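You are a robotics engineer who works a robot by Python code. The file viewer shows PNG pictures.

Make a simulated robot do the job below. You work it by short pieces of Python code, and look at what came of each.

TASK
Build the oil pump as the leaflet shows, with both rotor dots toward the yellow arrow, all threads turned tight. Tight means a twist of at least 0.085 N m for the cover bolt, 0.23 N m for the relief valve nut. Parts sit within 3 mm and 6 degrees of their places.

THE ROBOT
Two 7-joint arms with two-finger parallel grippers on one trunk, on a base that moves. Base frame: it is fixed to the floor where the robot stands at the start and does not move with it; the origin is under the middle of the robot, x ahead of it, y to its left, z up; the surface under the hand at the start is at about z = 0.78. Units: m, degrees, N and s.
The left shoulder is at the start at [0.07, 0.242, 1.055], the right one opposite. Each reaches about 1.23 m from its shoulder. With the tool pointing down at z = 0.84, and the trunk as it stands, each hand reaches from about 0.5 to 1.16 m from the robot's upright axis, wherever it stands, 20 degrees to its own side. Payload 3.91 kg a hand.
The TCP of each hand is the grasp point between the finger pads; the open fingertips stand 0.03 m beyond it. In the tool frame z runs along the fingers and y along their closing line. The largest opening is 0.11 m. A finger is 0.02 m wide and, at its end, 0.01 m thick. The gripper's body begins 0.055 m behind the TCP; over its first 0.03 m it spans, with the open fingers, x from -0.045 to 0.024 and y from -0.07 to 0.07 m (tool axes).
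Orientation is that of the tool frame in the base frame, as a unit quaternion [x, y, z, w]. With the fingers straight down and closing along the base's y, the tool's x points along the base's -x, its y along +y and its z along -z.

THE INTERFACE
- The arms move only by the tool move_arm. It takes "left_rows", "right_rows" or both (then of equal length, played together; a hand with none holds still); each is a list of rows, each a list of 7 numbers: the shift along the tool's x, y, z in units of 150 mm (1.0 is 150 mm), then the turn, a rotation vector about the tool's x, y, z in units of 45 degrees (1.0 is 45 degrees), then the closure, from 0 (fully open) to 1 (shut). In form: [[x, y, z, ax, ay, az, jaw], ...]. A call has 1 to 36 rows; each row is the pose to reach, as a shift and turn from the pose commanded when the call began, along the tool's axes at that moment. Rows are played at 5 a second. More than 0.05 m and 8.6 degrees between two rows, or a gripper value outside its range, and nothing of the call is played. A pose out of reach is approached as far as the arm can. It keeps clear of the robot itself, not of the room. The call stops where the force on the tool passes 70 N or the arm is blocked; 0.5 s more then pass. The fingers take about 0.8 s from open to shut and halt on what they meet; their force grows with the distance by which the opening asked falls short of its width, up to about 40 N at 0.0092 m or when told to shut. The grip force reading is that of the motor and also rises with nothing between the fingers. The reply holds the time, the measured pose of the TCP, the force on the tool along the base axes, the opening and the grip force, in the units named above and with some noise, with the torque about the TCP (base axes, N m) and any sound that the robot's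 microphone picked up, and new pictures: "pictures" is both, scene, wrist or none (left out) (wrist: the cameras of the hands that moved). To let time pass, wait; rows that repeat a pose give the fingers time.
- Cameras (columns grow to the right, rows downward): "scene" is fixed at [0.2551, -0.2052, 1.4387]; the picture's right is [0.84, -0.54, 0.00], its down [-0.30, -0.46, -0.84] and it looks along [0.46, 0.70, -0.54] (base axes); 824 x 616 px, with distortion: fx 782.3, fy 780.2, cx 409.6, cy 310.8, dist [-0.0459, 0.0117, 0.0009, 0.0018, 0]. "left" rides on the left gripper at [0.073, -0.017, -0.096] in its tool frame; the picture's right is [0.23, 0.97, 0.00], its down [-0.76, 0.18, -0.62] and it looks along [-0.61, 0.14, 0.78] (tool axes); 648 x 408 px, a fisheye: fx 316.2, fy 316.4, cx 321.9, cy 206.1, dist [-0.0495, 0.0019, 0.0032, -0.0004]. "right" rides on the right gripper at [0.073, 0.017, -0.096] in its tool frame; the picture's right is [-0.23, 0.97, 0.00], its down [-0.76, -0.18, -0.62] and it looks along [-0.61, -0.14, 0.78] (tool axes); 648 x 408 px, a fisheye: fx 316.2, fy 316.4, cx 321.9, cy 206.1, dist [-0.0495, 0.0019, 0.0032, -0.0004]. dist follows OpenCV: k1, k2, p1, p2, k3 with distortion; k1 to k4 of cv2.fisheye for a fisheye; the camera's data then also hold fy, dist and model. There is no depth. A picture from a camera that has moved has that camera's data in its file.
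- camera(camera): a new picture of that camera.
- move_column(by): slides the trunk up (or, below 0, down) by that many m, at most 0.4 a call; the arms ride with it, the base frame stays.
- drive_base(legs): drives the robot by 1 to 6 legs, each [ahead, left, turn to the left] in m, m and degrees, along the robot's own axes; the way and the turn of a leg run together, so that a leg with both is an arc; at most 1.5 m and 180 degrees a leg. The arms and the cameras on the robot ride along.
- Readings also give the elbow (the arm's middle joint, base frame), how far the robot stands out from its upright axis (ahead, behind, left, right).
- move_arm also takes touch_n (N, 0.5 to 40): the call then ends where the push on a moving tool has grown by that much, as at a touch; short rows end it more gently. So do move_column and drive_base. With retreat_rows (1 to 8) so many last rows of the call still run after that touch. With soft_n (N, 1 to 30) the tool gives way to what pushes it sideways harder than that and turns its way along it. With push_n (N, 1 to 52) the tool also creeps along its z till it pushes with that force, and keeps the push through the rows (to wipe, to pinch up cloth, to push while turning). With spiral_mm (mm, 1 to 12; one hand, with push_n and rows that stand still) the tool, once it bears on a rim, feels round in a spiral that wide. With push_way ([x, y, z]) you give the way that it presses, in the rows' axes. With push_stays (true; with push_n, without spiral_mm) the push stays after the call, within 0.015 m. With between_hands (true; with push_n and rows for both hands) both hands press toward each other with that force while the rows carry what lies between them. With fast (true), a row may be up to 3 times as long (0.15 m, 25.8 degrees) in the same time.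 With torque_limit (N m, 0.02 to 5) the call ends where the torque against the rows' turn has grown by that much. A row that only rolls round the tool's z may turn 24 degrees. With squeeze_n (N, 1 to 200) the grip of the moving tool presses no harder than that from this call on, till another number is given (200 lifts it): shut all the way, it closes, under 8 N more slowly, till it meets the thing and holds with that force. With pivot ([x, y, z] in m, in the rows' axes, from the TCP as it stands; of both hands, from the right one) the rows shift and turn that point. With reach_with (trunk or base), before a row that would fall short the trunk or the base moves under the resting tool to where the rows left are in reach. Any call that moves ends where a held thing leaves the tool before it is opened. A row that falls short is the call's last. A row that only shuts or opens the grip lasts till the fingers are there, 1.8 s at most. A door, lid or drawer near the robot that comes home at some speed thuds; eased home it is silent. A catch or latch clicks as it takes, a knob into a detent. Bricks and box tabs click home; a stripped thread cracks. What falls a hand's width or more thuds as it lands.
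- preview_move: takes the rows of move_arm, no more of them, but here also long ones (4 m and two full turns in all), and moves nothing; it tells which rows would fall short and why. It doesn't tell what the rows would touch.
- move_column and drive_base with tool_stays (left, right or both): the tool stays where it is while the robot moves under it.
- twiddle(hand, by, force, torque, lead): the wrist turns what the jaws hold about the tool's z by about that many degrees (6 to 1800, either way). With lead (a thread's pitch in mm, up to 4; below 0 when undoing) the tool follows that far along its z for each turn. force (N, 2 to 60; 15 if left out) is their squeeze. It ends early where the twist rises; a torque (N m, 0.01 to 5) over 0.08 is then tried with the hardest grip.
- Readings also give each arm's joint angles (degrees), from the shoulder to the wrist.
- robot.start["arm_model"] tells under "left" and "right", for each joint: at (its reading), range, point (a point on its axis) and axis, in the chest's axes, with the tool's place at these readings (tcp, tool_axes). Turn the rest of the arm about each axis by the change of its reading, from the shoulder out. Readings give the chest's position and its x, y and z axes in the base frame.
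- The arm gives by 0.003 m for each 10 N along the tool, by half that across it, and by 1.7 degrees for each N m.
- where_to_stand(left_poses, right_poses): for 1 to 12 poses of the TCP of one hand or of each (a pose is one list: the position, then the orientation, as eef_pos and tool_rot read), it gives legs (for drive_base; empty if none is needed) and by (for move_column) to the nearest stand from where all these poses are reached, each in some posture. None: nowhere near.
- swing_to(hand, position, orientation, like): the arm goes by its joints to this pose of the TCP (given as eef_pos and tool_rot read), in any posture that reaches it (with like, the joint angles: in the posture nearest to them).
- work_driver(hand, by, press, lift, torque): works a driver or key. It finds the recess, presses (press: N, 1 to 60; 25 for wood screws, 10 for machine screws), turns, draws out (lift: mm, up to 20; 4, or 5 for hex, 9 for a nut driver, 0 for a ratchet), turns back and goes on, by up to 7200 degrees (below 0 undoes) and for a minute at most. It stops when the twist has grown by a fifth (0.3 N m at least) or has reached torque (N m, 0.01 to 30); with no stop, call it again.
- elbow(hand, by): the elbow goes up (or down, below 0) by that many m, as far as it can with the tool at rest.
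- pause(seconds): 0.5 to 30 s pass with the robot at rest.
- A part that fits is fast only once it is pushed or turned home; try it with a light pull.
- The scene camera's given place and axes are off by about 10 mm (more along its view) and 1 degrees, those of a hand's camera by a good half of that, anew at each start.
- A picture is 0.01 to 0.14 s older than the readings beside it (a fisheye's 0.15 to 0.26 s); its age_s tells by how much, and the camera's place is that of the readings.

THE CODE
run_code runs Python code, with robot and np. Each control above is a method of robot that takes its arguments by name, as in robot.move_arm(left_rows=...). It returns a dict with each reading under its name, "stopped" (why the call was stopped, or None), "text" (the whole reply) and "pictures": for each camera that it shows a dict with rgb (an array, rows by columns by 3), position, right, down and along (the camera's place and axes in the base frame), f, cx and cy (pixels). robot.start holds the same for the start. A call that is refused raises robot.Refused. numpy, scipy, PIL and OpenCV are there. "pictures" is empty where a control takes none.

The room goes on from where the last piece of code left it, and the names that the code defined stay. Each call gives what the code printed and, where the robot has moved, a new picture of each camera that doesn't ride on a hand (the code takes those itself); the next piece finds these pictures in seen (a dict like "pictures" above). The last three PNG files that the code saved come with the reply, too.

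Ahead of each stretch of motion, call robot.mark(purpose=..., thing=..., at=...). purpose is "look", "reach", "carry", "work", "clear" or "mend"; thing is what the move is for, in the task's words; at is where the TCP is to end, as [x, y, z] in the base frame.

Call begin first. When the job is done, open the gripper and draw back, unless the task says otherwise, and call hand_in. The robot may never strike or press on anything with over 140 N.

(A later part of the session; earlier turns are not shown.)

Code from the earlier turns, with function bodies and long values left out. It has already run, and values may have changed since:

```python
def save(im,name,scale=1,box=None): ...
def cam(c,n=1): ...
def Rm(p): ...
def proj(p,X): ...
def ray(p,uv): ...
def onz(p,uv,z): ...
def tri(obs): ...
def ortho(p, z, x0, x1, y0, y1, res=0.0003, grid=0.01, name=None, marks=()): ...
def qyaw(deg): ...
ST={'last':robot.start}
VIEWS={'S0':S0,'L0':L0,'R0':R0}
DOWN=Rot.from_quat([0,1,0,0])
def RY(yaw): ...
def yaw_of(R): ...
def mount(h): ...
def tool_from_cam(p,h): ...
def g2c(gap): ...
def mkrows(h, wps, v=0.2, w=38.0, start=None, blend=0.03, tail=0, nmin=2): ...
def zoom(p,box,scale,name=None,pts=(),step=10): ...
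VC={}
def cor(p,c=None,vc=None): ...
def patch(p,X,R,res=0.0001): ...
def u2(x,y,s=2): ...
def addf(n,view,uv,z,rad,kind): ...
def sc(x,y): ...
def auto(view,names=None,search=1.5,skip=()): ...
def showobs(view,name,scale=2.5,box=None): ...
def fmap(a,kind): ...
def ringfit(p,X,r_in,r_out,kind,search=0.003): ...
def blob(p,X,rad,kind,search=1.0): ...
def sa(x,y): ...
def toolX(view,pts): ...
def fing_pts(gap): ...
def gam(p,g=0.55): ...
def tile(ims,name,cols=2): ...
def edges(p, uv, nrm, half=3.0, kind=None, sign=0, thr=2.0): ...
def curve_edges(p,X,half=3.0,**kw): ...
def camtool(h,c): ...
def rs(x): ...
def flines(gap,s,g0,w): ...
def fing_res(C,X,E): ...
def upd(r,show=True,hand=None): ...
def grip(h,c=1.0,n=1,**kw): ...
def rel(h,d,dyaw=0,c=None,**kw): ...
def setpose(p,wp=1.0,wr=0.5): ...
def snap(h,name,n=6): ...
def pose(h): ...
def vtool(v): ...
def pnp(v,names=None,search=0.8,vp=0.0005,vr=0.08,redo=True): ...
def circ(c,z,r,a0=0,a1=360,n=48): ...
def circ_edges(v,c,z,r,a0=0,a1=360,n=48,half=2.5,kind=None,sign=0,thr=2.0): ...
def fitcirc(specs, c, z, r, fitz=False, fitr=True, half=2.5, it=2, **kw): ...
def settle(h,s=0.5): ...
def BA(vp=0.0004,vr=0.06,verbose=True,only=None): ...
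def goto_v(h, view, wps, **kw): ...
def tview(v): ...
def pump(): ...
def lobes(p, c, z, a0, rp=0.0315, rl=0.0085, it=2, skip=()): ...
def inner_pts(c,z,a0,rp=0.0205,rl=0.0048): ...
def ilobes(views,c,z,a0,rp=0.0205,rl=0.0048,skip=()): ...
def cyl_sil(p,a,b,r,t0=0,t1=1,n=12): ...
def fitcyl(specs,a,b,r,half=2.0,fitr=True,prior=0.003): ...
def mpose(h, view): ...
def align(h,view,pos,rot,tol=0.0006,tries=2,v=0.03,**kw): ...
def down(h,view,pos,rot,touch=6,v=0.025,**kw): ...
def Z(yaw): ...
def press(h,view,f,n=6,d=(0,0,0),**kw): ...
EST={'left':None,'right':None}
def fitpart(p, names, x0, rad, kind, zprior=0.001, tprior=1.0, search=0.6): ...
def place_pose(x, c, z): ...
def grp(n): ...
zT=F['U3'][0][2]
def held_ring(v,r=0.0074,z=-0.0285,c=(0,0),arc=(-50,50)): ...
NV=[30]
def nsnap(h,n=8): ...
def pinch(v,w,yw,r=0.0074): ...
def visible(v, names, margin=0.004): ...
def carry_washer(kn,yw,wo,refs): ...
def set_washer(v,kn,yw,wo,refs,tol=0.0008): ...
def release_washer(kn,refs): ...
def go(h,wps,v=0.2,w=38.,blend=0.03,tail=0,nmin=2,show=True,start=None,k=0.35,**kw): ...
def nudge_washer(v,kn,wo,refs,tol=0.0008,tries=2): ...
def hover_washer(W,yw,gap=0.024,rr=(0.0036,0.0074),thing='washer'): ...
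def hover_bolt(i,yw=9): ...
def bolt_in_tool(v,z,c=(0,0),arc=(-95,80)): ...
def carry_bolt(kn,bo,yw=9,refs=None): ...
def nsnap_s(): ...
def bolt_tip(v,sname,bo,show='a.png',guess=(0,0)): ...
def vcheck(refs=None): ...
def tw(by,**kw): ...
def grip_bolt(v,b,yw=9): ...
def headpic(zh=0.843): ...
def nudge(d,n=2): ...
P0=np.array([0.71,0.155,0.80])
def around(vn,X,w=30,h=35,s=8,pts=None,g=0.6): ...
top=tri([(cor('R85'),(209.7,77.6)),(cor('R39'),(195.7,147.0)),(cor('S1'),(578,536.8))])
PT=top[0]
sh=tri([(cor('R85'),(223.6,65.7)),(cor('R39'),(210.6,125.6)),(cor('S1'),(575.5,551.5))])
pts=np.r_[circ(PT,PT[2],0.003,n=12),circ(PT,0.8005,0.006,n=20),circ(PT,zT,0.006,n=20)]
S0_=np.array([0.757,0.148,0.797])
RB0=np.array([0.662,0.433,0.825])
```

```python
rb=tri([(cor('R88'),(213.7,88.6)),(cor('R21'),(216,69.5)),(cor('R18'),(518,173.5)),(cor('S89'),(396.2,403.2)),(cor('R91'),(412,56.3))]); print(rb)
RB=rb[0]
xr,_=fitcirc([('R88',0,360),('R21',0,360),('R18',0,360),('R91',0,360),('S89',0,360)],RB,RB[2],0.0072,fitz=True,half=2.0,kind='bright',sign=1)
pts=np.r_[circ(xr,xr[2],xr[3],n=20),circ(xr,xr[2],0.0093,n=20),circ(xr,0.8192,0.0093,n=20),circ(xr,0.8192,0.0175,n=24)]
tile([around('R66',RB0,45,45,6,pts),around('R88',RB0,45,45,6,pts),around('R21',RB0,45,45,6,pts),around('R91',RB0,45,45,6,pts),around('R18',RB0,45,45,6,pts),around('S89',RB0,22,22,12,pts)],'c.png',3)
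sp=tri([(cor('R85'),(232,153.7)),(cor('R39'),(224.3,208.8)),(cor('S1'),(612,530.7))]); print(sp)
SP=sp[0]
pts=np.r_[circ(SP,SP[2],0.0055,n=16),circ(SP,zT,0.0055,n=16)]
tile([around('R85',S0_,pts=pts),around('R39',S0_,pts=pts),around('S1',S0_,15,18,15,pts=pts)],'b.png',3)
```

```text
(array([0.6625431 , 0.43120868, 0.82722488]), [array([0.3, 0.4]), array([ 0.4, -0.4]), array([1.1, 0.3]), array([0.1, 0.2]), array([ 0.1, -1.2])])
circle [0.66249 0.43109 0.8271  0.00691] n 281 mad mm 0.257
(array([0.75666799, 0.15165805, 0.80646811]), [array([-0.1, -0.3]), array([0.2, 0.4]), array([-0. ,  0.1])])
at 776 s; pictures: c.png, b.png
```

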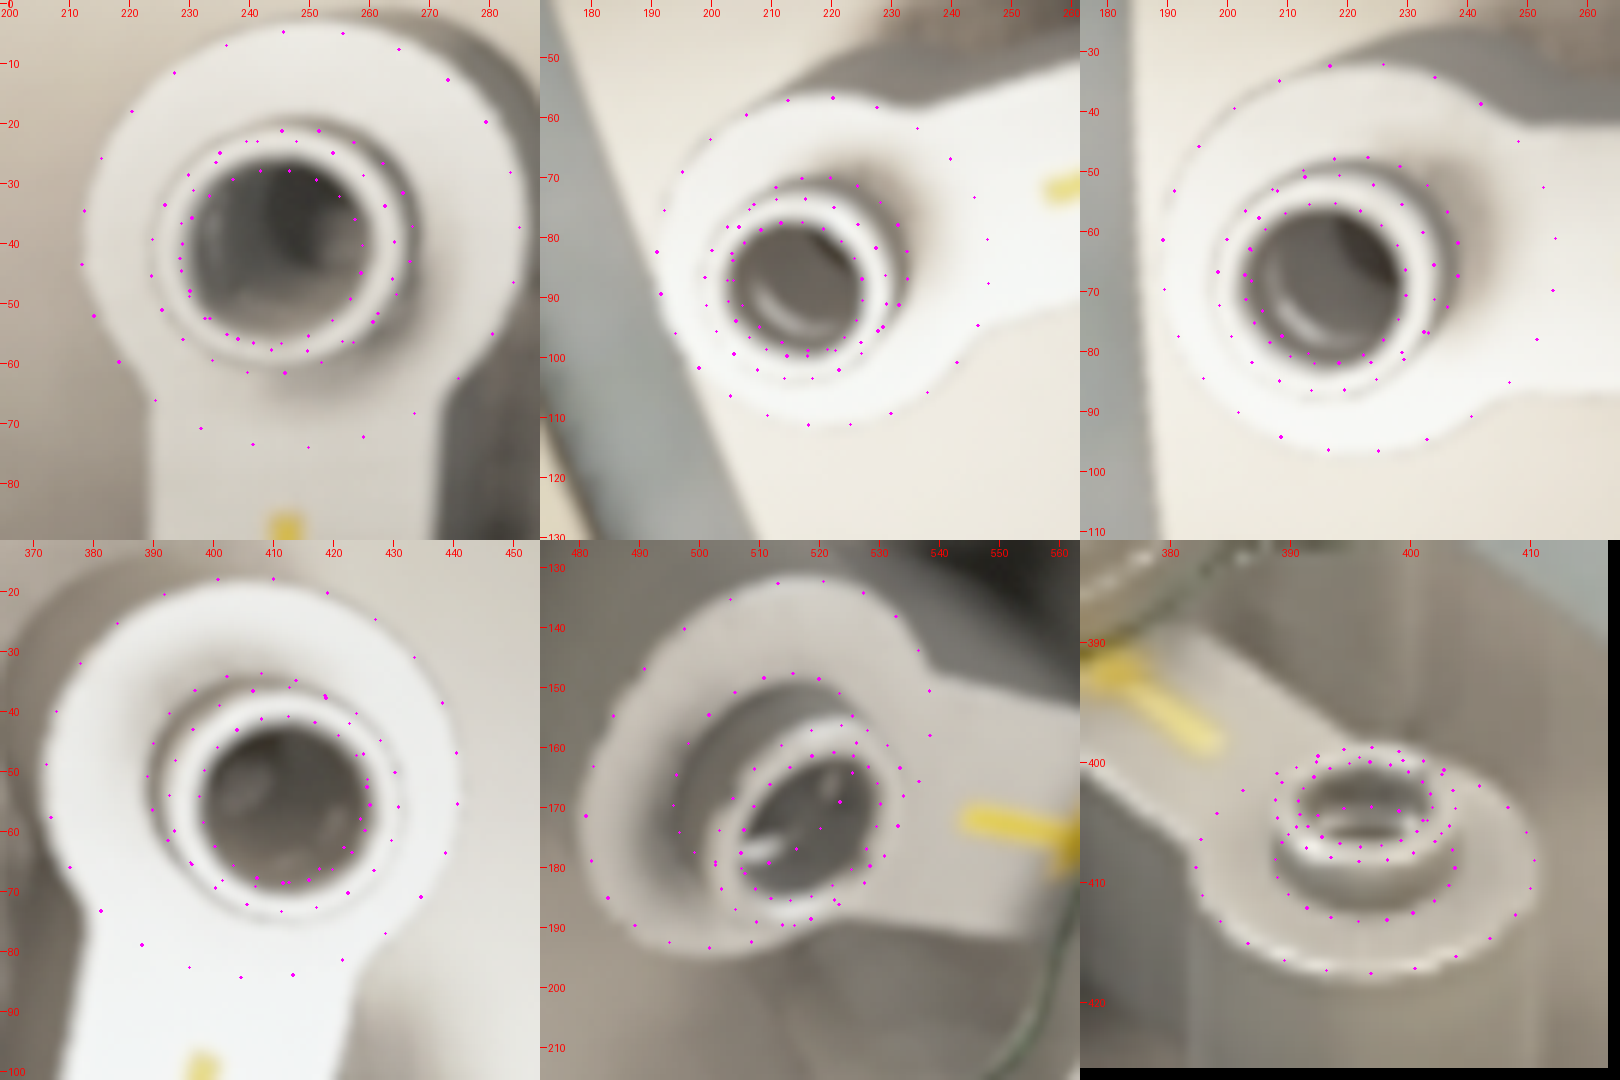

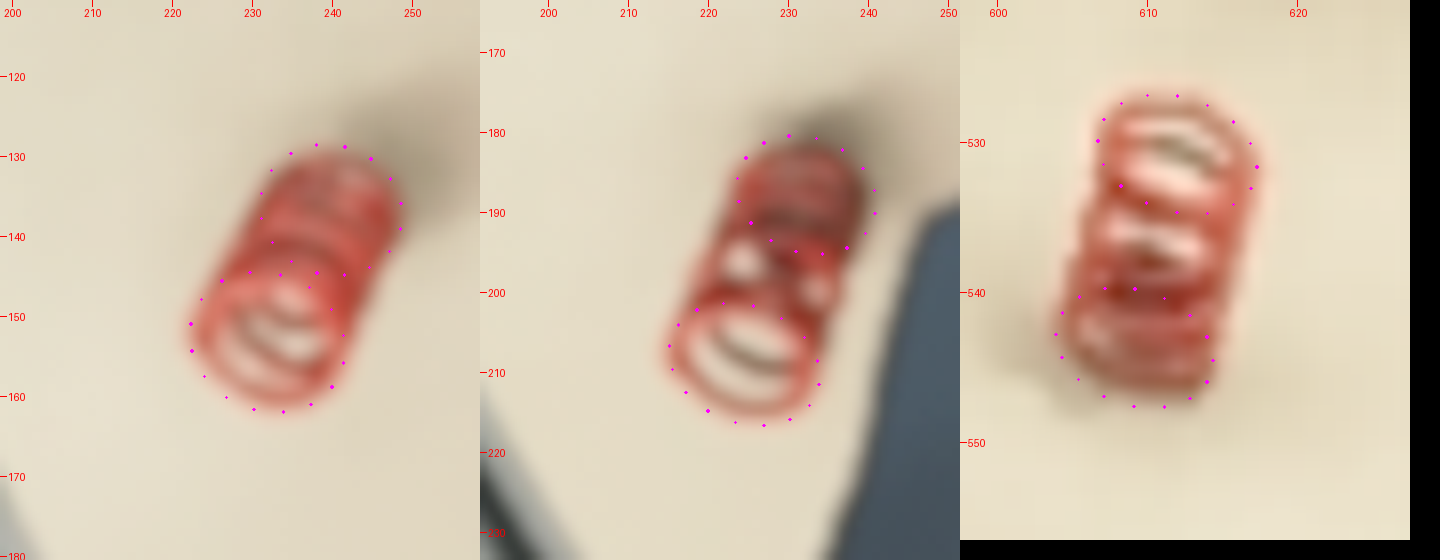

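```python
RB=np.r_[xr[:3]]
ims=[]
for vn in ('R66','R88','R21'):
    for zz in (0.7992,0.7942):
        ims.append(around(vn,RB,22,22,12,np.r_[circ(RB,zz,0.0063,n=30),circ(RB,RB[2],0.007,n=14)],g=0.8))
tile([ims[i] for i in (0,2,4,1,3,5)],'a.png',3)
s=nsnap_s()
# leaflet: best views
for vn in ('S1','S0'):
    pass
tile([zoom(VIEWS['S1'],(505,225,640,310),6,None,[]),zoom(VIEWS['S1'],(380,240,515,335),6,None,[])],'b.png',2)
```

```text
at 776 s; pictures: a.png, b.png
```

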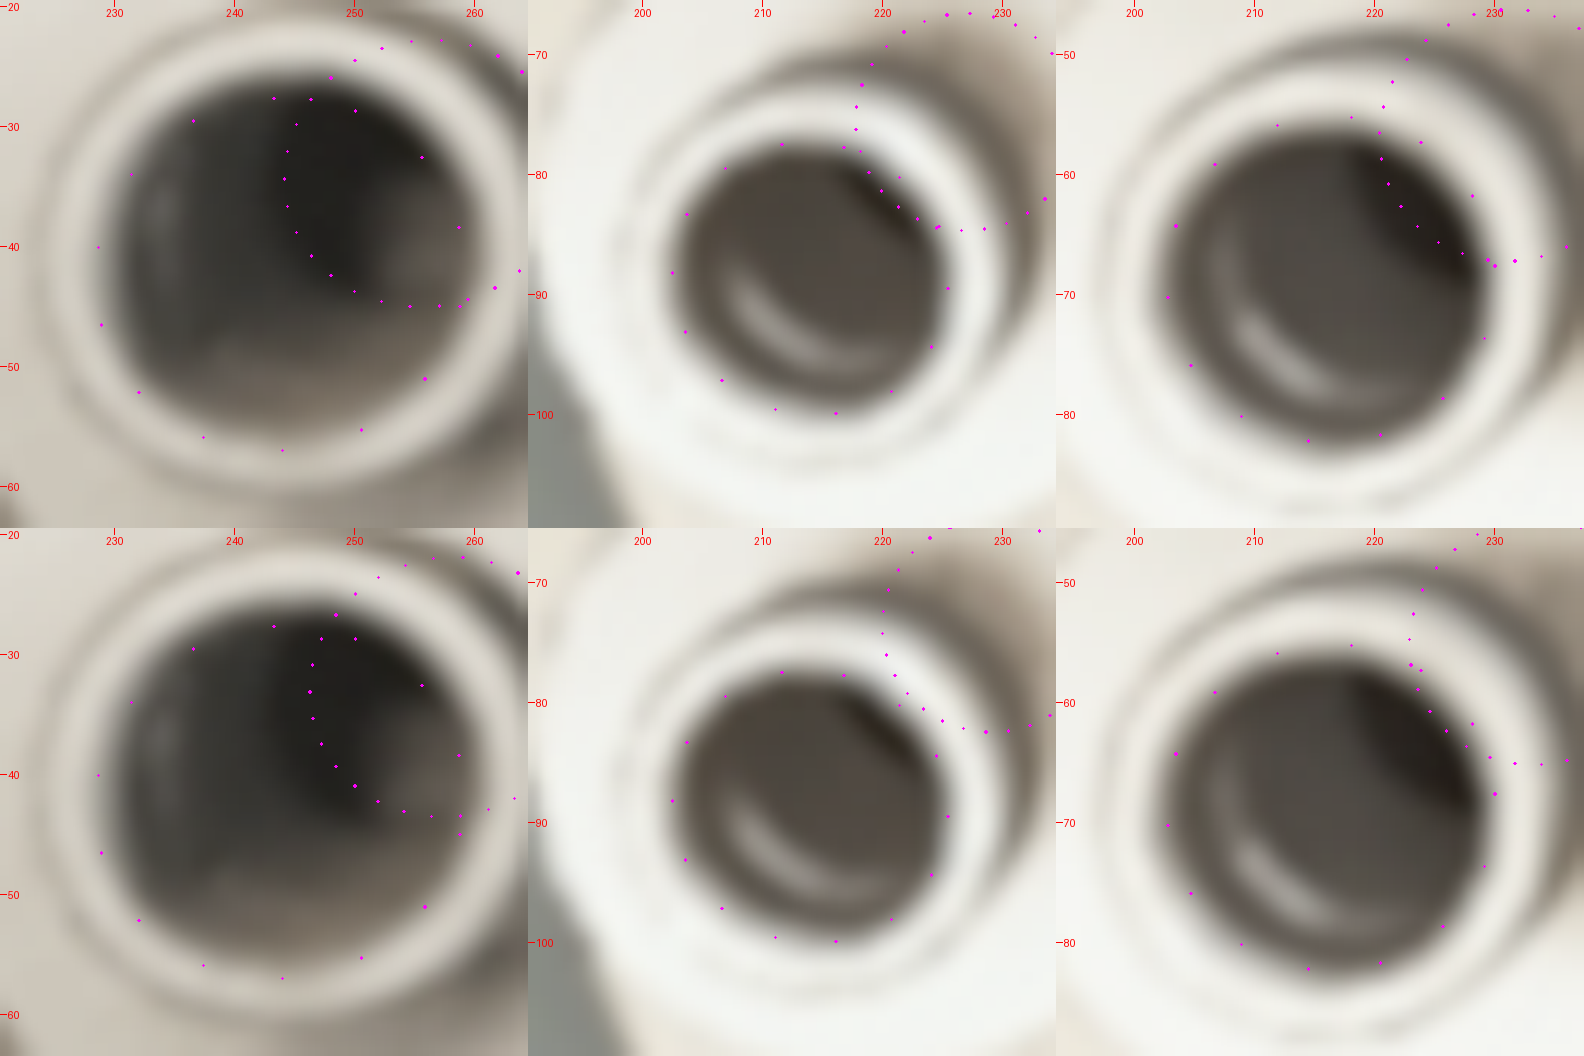

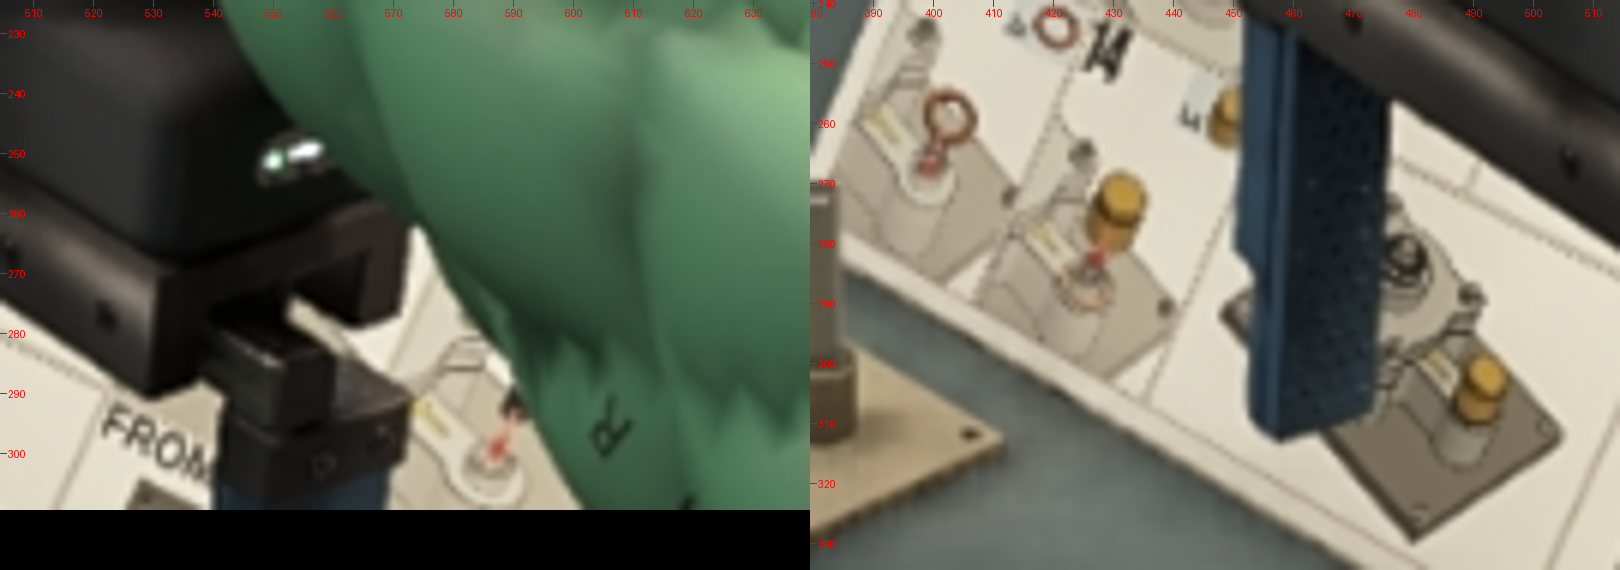

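```python
robot.mark(purpose='reach',thing='relief piston',at=[PT[0],PT[1],PT[2]+0.022])
p,R=pose('right'); dd=p[:2]-PT[:2]; dd/=np.linalg.norm(dd)
go('right',[(np.r_[p[:2],0.905],-122),(np.r_[PT[:2]+0.012*dd,0.90],0,g2c(0.019)),(np.r_[PT[:2],PT[2]+0.038],9,g2c(0.019))],v=0.17,w=40,blend=0.015,show=False)
settle('right',0.5); v=nsnap('right'); VC[v]=np.zeros(6)
print(visible(v,['Pd','cu','Pa'])); 
try: pnp(v,visible(v,['Pd','cu','Pa']),vp=0.0007)
except Exception as e: VC[v]=np.zeros(6)
xp,_=fitcirc([(v,-60+180,60+180)],PT,zT+0.0003,0.006,fitr=False,half=3.0)
xs,_=fitcirc([(v,0,360)],PT,0.8002,0.0059,fitr=False,half=3.0)
xt,_=fitcirc([(v,0,360)],PT,PT[2],0.0025,half=3.0,kind='bright',sign=-1)
pts=np.r_[circ(xs,PT[2],0.003,n=12),circ(xs,0.8005,0.006,n=20),circ(xs,zT,0.006,n=20)]
tile([around(v,PT-[0,0,0.015],30,35,9),around(v,PT-[0,0,0.015],30,35,9,pts)],'a.png'); print(mpose('right',v)[0])
```

```text
settled right [0.709  0.1559 0.8626] [0.23 0.08 8.7 ] F [-0.3, 0.5, 0.0] T [-0.02, 0.02, 0.02] gap 0.0186 0.1
['Pd', 'cu', 'Pa']
R94 pnp [-0.71  0.67 -0.54] [-0.02  0.04  0.06] {'Pd': 0.3, 'cu': 0.1} tool [0.7082 0.1566 0.862 ] [0.22 0.12 8.76]
circle [0.7086  0.1554  0.78676 0.006  ] n 20 mad mm 0.081
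circle [0.70906 0.15539 0.8002  0.0059 ] n 50 mad mm 0.237
circle [0.70925 0.15521 0.82299 0.00129] n 60 mad mm 0.085
[0.70818158 0.15661912 0.86196327]
at 781 s; pictures: scene, a.png
```

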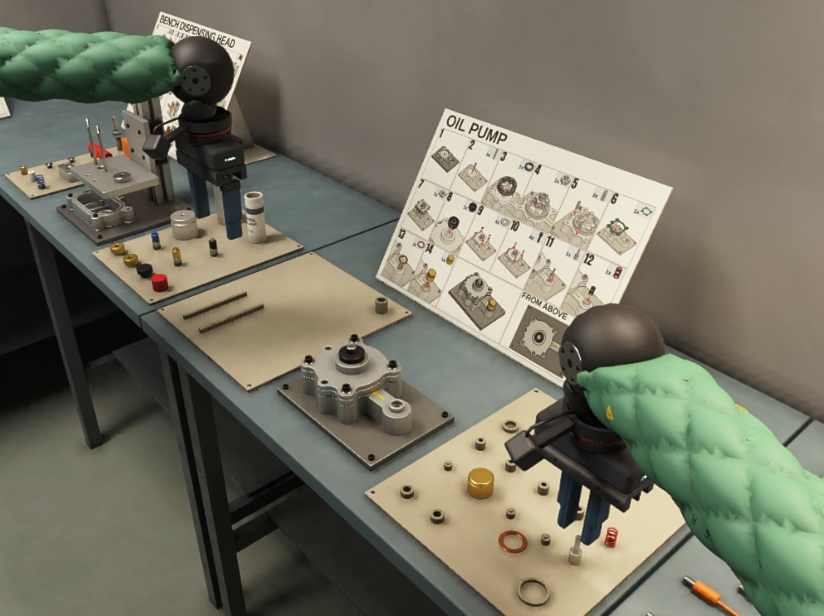

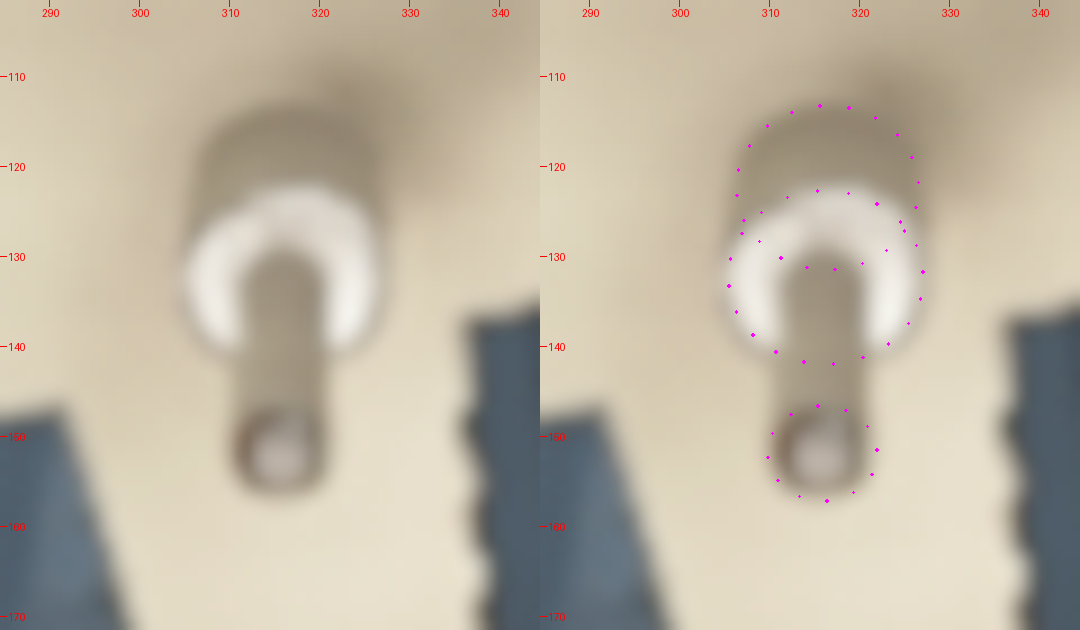

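```python
PC=np.array([0.7088,0.1553]); tg=np.r_[PC,PT[2]+0.022]; vP=v
go('right',[(tg,9,g2c(0.015))],v=0.035,tail=3,start=mpose('right',v),show=False,squeeze_n=200)
def pist(vn):
    p,R=mpose('right',vP); tv=tview(vn)
    x,_=fitcirc([(tv,120,240)],Z(-9).apply(tg-p),zT+0.0003-p[2],0.006,fitr=False,half=3.5,it=3)
    pts=np.r_[circ(x,PT[2]-p[2],0.0027,n=12),circ(x,0.8005-p[2],0.006,n=20),circ(x,zT-p[2],0.006,90,270,n=10)]
    return x,p,zoom(gam(VIEWS[vn],0.6),(290,110,350,185),9,None,proj(tv,pts))
v2=nsnap('right',6); x,p,im=pist(v2); print('z err',p[2]-tg[2],ST['last']['right_ft_force']); tile([im],'a.png',1)
```

```text
circle [-0.00048 -0.00098 -0.05857  0.006  ] n 20 mad mm 0.080
z err 0.00034210666179801397 [-0.3, 0.2, -0.2]
at 783 s; pictures: scene, a.png
```

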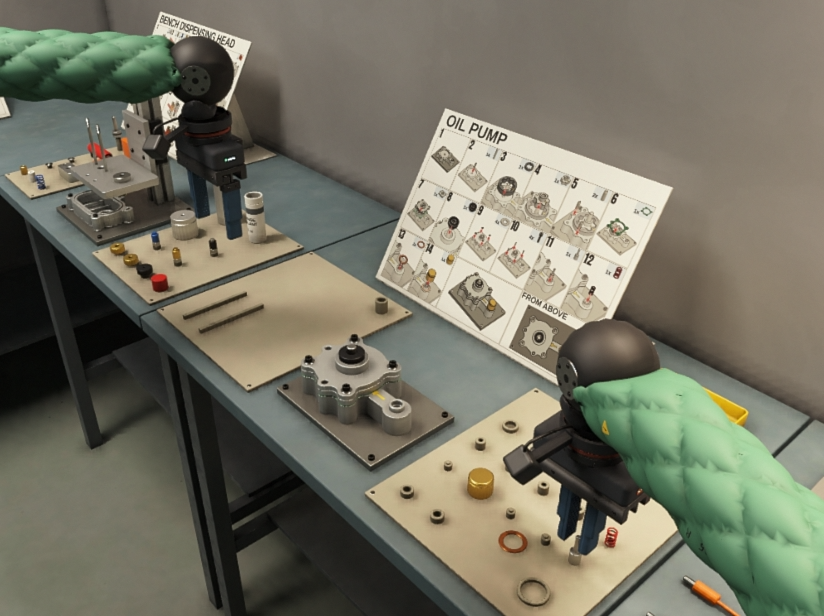

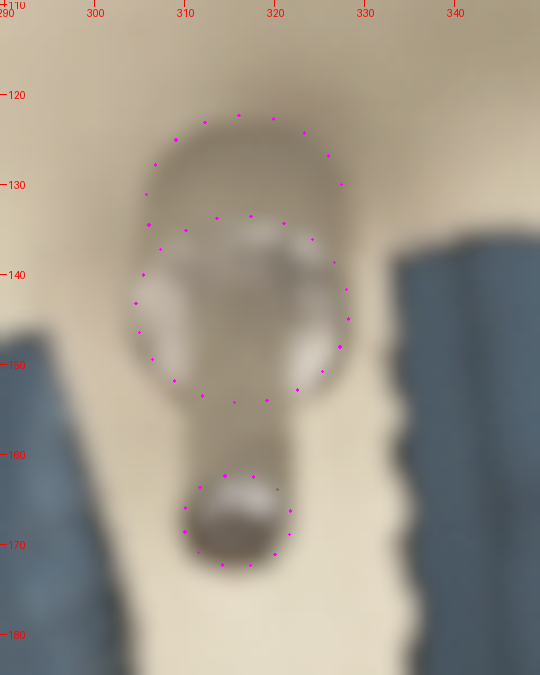

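```python
q,Rq=pose('right'); print(q-EST['right'][0]); EST['right']=None
go('right',[(q+Z(9).apply([-0.0002,-0.0005,0]),9,g2c(0.010))],v=0.01,tail=1,show=False)
grip('right',1.0,squeeze_n=20)
v3=nsnap('right',6); x,p,im=pist(v3); tile([im],'a.png',1)
po=np.array([x[0],x[1],zT-p[2]]); print(po)
```

```text
[-0.00187007  0.00223072  0.00034173]
right t=784.8 [0.7098, 0.1541, 0.8473] rpy [0.35 0.09 9.06] F [-0.4, 0.7, 1.3] T [-0.02, 0.02, 0.01] gap 0.0047 gf 17.6 J [87.7, 35.2, -88.6, 112.2, -91.9, 90.2, -112.4] stop: None
    ["right joints allow a turn about the tool's z of: [280.0, -60.0]"]
circle [ 0.00008  0.00008 -0.05971  0.006  ] n 20 mad mm 0.056
[ 0.00008269  0.00008386 -0.0600087 ]
at 785 s; pictures: scene, a.png
```

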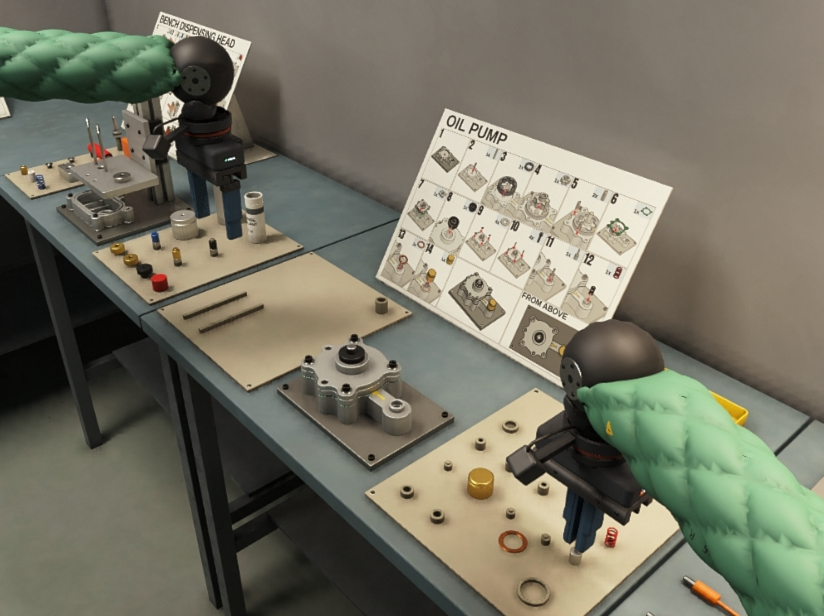

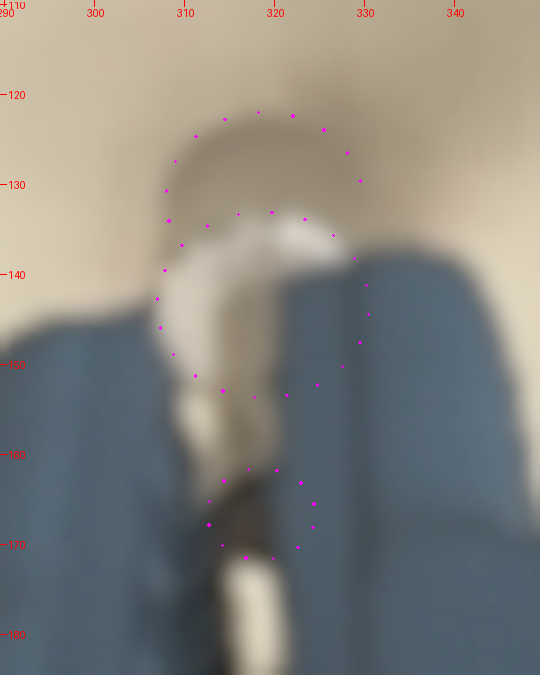

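```python
tg=np.r_[RB[:2]-Z(9).apply(po)[:2],RB[2]+0.005-po[2]]
robot.mark(purpose='carry',thing='relief piston',at=[tg[0],tg[1],0.863])
p,R=pose('right'); dd=p[:2]-RB[:2]; dd/=np.linalg.norm(dd)
go('right',[(np.r_[p[:2],0.90],9),(np.r_[tg[:2]+0.004*dd,0.908],9),(tg,9)],v=0.15,blend=0.015,show=False)
settle('right',0.5); v=nsnap('right'); t,R=pnp(v,visible(v,['Pa','Pb','Pd','Kd1','Kd2','cu']),vp=0.001); print('off mm',np.round((t-tg)*1e3,1))
tv=tview(v); sN=nsnap_s(); sN='S%d'%NV[0]
x,_=fitcirc([(tv,120,240)],po,po[2]+0.0003,0.006,fitr=False,half=2.0,it=2)
xb,_=fitcirc([(v,110,260)],RB,0.8192,0.0175,half=2.5); 
bot=t+(R*DOWN.inv()).apply(np.r_[x[:2],po[2]])
pts=np.r_[circ(bot,bot[2],0.006,n=16),circ(RB,RB[2],0.007,n=20),circ(RB,0.8192,0.0175,n=30)]
tile([around(v,RB,38,38,9,pts),around(sN,RB+[0,0,0.01],20,20,17,pts)],'a.png'); print('bottom off',np.round((bot-RB)*1e3,1))
```

```text
settled right [0.6629 0.4285 0.8933] [0.43 0.18 9.1 ] F [-0.7, -0.7, 0.5] T [0.01, 0.01, 0.03] gap 0.0047 17.0
R97 pnp [-0.09 -0.43  0.17] [-0.05 -0.04  0.06] {'Pa': 0.6, 'Kd1': 0.8, 'Kd2': 0.2, 'cu': 0.3} tool [0.6628 0.4281 0.8935] [0.37 0.15 9.15]
off mm [ 0.4 -2.9  1.4]
circle [-0.00027  0.00021 -0.05971  0.006  ] n 17 mad mm 0.117
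circle [0.6629  0.4314  0.8192  0.01801] n 20 mad mm 0.081
bottom off [-0.2 -2.5  6.4]
at 789 s; pictures: scene, a.png
```

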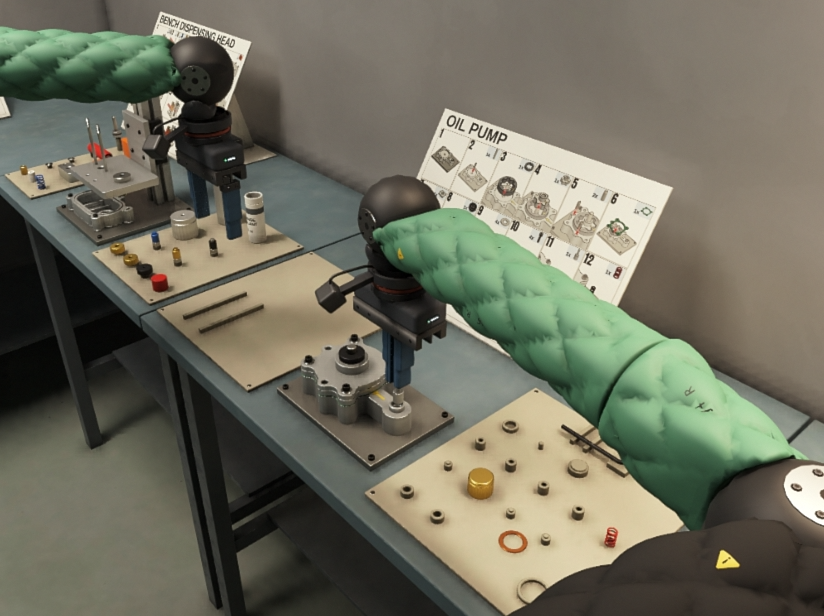

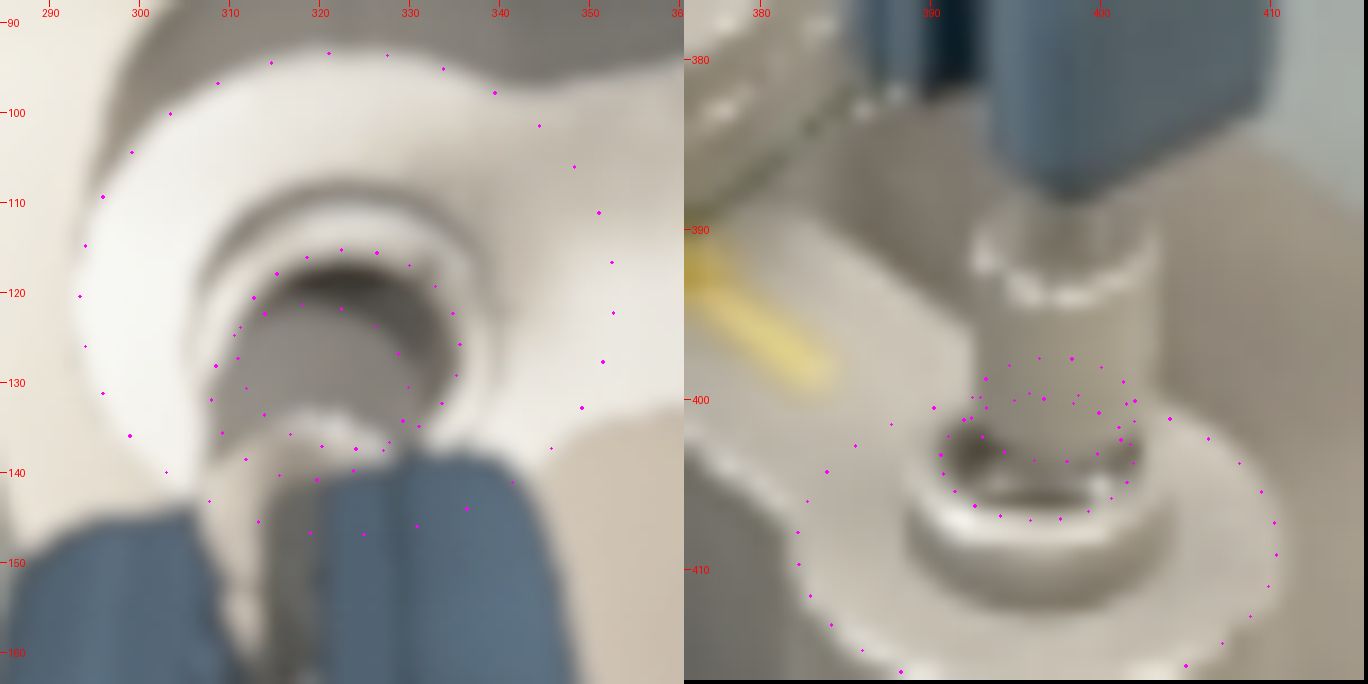

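```python
print('meas-cmd',np.round((pose('right')[0]-EST['right'][0])*1e3,1))
po=np.array([-0.0001,0.0001,po[2]])
tg=np.r_[RB[:2]+[0.0002,0.0001]-Z(9).apply(po)[:2],RB[2]+0.003-po[2]]
p=align('right',v,tg,9,tol=0.0007,tries=1,v=0.015)
```

```text
meas-cmd [ 0.4 -2.4  1.2]
align err mm [-0.59 -1.06 -0.69] [-0.01  0.16 -0.21] F [-0.8, 0.5, -0.1] None
at 789 s; pictures: scene
```

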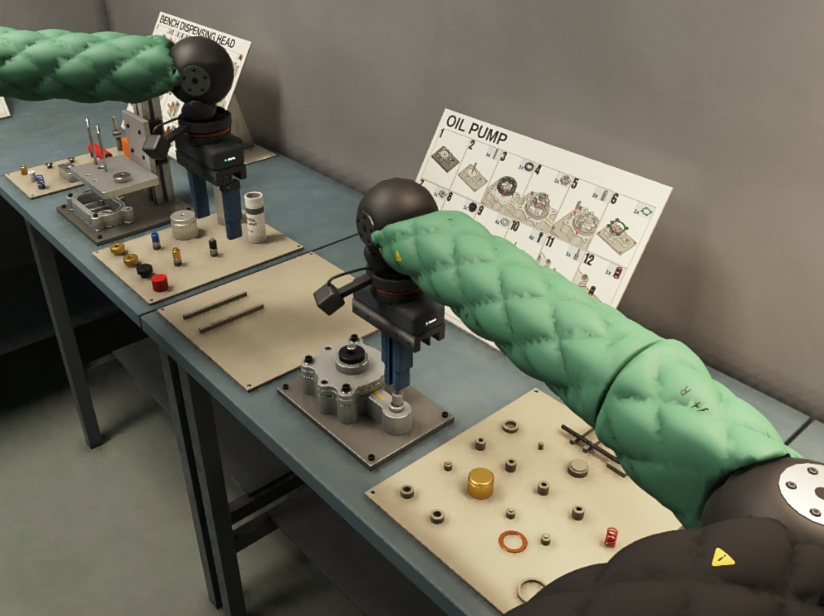

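```python
p=down('right',v,np.r_[tg[:2],0.8595],9,touch=4,v=0.02)
v2=vcheck(['Pa','Pb','Pd','Kd1','Kd2','cu']); t,R=vtool(v2); print('bottom z',t[2]+po[2],'off',np.round((t-tg)*1e3,1))
sN=nsnap_s(); sN='S%d'%NV[0]
tile([around(v2,RB,38,38,9),around(sN,RB+[0,0,0.01],20,20,17)],'a.png')
```

```text
down to [0.6643 0.4317 0.862 ] [0.05 0.18 8.79] F [-2.3, 0.6, -0.7] T [0.03, 0.05, 0.0] gap 0.0051 | stopped in row 10 (right hand): the force on the tool changed by as much as []
R99 pnp [ 0.02 -1.22  0.33] [ 0.03 -0.03  0.02] {'Pa': 0.1, 'Kd1': 0.8, 'Kd2': 0.7, 'cu': 0.0} tool [0.6644 0.4309 0.8621] [0.13 0.18 8.75]
bottom z 0.8021142160139902 off [  1.5  -0.2 -28. ]
at 792 s; pictures: scene, a.png
```

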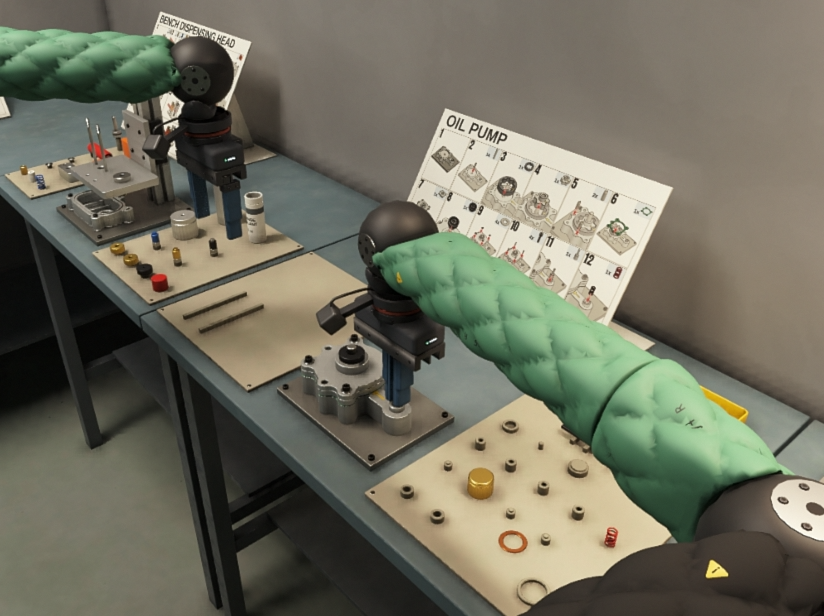

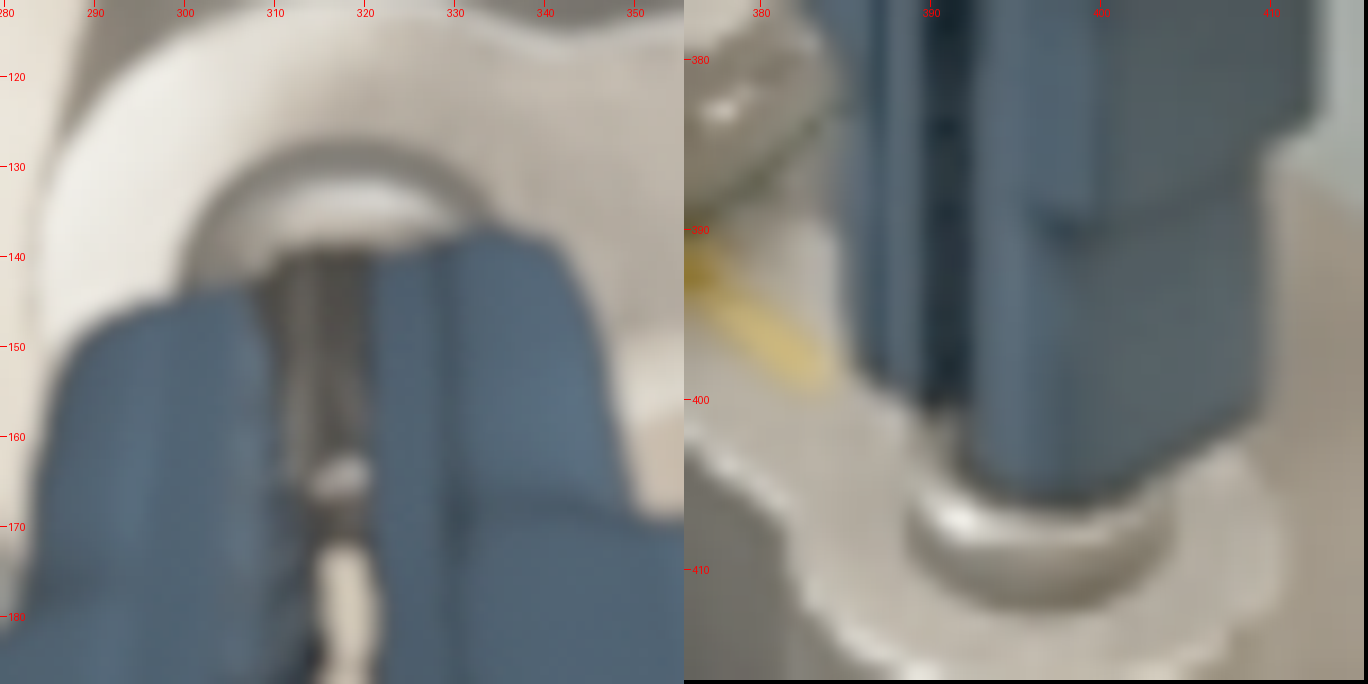

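```python
p,R=pose('right')
robot.mark(purpose='clear',thing='relief piston',at=[p[0],p[1],0.89])
grip('right',g2c(0.016),squeeze_n=200)
vS0=nsnap('right',6)
robot.mark(purpose='reach',thing='spring',at=[SP[0],SP[1],SP[2]+0.0235])
p,R=pose('right'); dd=p[:2]-SP[:2]; dd/=np.linalg.norm(dd)
go('right',[(np.r_[p[:2],0.90],9),(np.r_[SP[:2]+0.012*dd,0.885],9,g2c(0.023)),(np.r_[SP[:2],SP[2]+0.038],9,g2c(0.023))],v=0.17,blend=0.015,show=False)
settle('right',0.5); v=nsnap('right'); VC[v]=np.zeros(6); sN=nsnap_s(); sN='S%d'%NV[0]
try: pnp(v,visible(v,['Pd','cu']),vp=0.0007)
except Exception as e: VC[v]=np.zeros(6)
pts=np.r_[circ(SP,SP[2],0.0054,n=16),circ(SP,zT,0.0054,n=16)]
tile([around(v,SP-[0,0,0.008],25,30,11),around(v,SP-[0,0,0.008],25,30,11,pts),around(sN,RB+[0,0,0.005],16,19,17,np.r_[circ(RB,0.8386,0.0027,n=10)])],'a.png',3); print(mpose('right',v)[0])
```

```text
right t=792.6 [0.6656, 0.4313, 0.8627] rpy [0.03 0.34 8.72] F [-0.4, 0.0, 0.0] T [-0.02, -0.01, -0.01] gap 0.016 gf 0.0 J [89.6, 7.0, -89.2, 98.5, -90.5, 90.5, -97.5] stop: None
    ["right joints allow a turn about the tool's z of: [270.0, -70.0]"]
settled right [0.7568 0.1514 0.8447] [ 0.25 -0.1   8.73] F [-0.6, 0.0, -0.8] T [0.02, 0.01, -0.02] gap 0.0229 0.1
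[0.75675909 0.15135483 0.84465199]
at 796 s; pictures: scene, a.png
```

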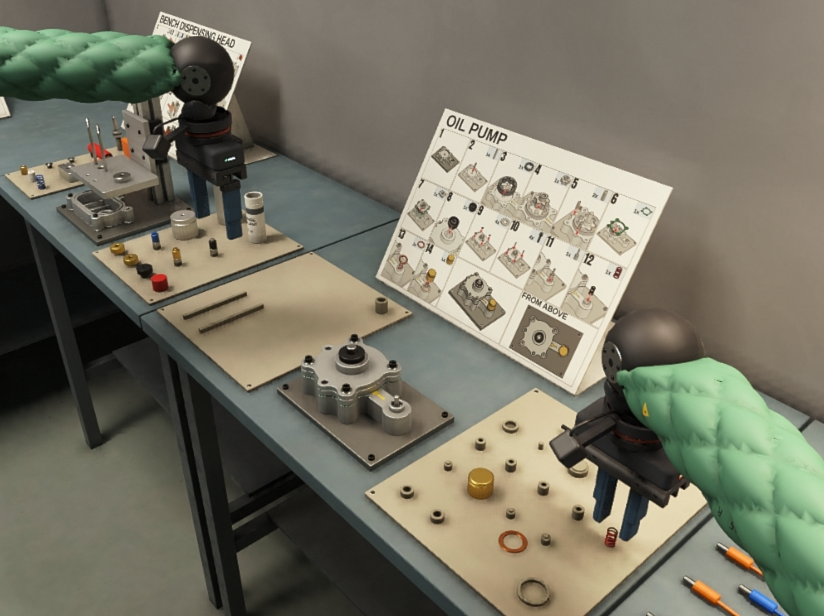

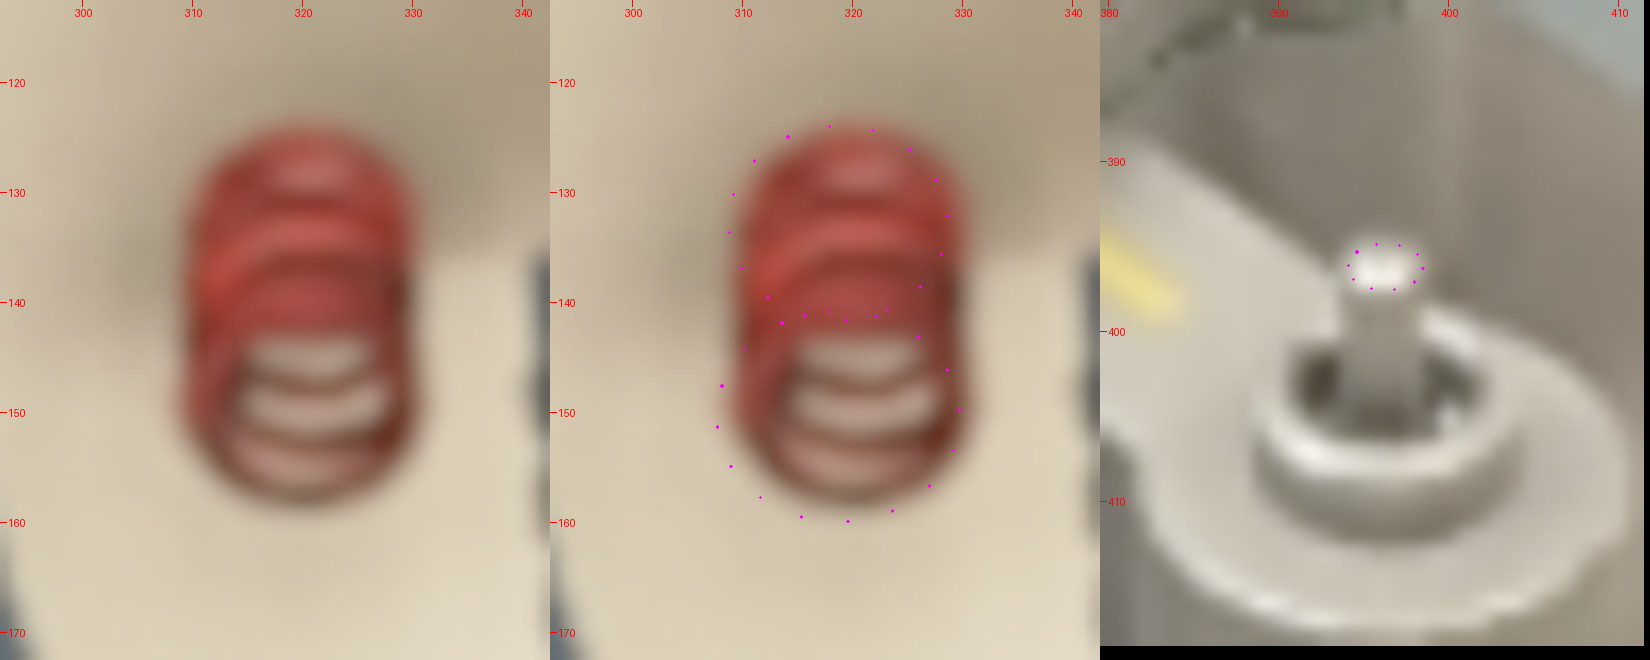

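```python
xa,_=fitcirc([(v,110,270)],SP,zT+0.0005,0.0052,fitr=False,half=2.5,kind='bright',sign=1)
xb,_=fitcirc([(v,-70,90)],SP,0.8055,0.0052,fitr=False,half=2.5,kind='bright',sign=1)
SC=(xa[:2]+xb[:2])/2; zS=0.806; tg=np.r_[SC,zS+0.0235]; vP=v
go('right',[(tg,9,g2c(0.019))],v=0.035,tail=3,start=mpose('right',v),show=False,squeeze_n=200)
def spr(vn,arc=80):
    p,R=mpose('right',vP); tv=tview(vn)
    x,_=fitcirc([(tv,180-arc,180+arc)],Z(-9).apply(tg-p),zT+0.0005-p[2],0.0052,fitr=False,half=3.5,it=3,kind='bright',sign=1)
    pts=np.r_[circ(x,0.8055-p[2],0.0052,n=16),circ(x,x[2],0.0052,90,270,n=10)]
    return x,p,zoom(gam(VIEWS[vn],0.6),(290,115,350,185),9,None,proj(tv,pts))
v2=nsnap('right',6); x,p,im=spr(v2); print('z err',p[2]-tg[2],ST['last']['right_ft_force'],'meas-cmd',np.round((pose('right')[0]-EST['right'][0])*1e3,1)); tile([im],'a.png',1)
```

```text
circle [0.75618 0.15243 0.78696 0.0052 ] n 26 mad mm 0.116
circle [0.75692 0.15238 0.8055  0.0052 ] n 26 mad mm 0.004
circle [ 0.0008  -0.00014 -0.04246  0.0052 ] n 26 mad mm 0.109
z err -7.4075054789291e-05 [-0.1, -0.3, -0.1] meas-cmd [ 0.2 -1.4 -0.1]
at 798 s; pictures: scene, a.png
```

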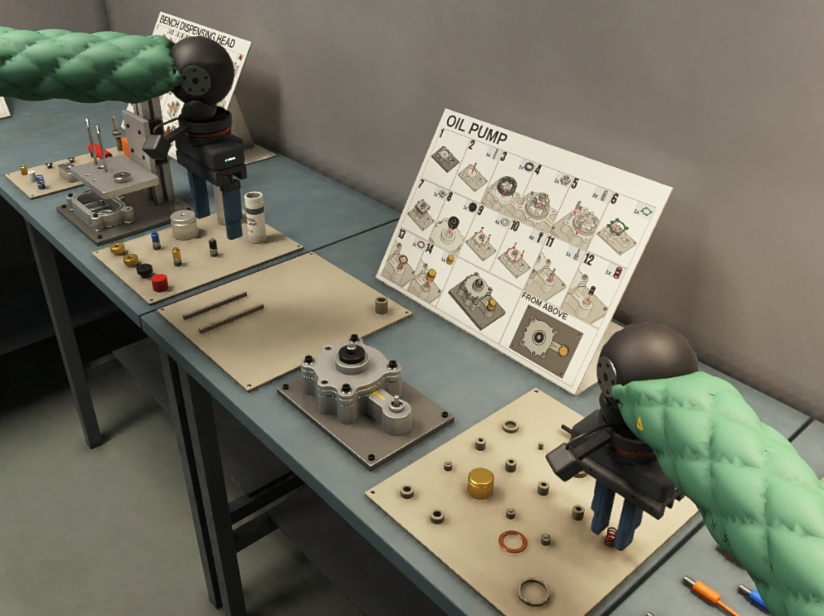

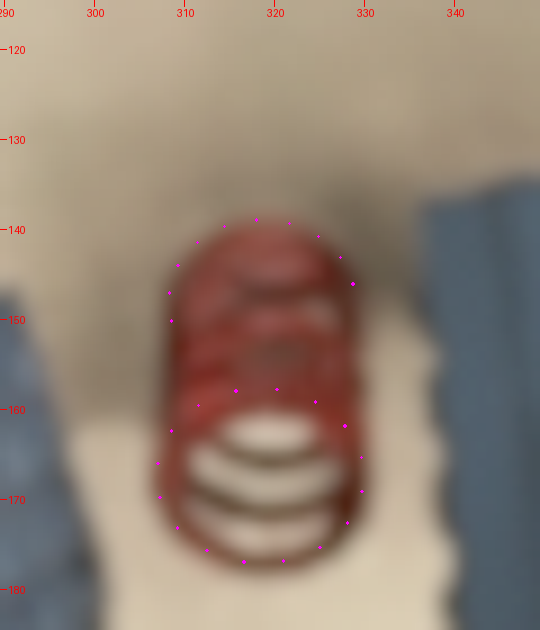

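```python
grip('right',1.0,squeeze_n=12)
v3=nsnap('right',6); x,p,im=spr(v3,55); tile([im],'a.png',1)
so=np.array([x[0],x[1],zT-p[2]]); print(so)
```

```text
right t=799.0 [0.7568, 0.1508, 0.8298] rpy [-0.22  0.13  9.06] F [-0.2, 0.5, 0.8] T [0.01, 0.0, 0.01] gap 0.0108 gf 16.4 J [86.9, 33.7, -89.5, 105.8, -93.2, 89.4, -117.1] stop: None
    ["right joints allow a turn about the tool's z of: [290.0, -50.0]"]
circle [ 0.00117 -0.00008 -0.04268  0.0052 ] n 18 mad mm 0.075
[ 0.00116526 -0.00008195 -0.04317772]
at 799 s; pictures: scene, a.png
```

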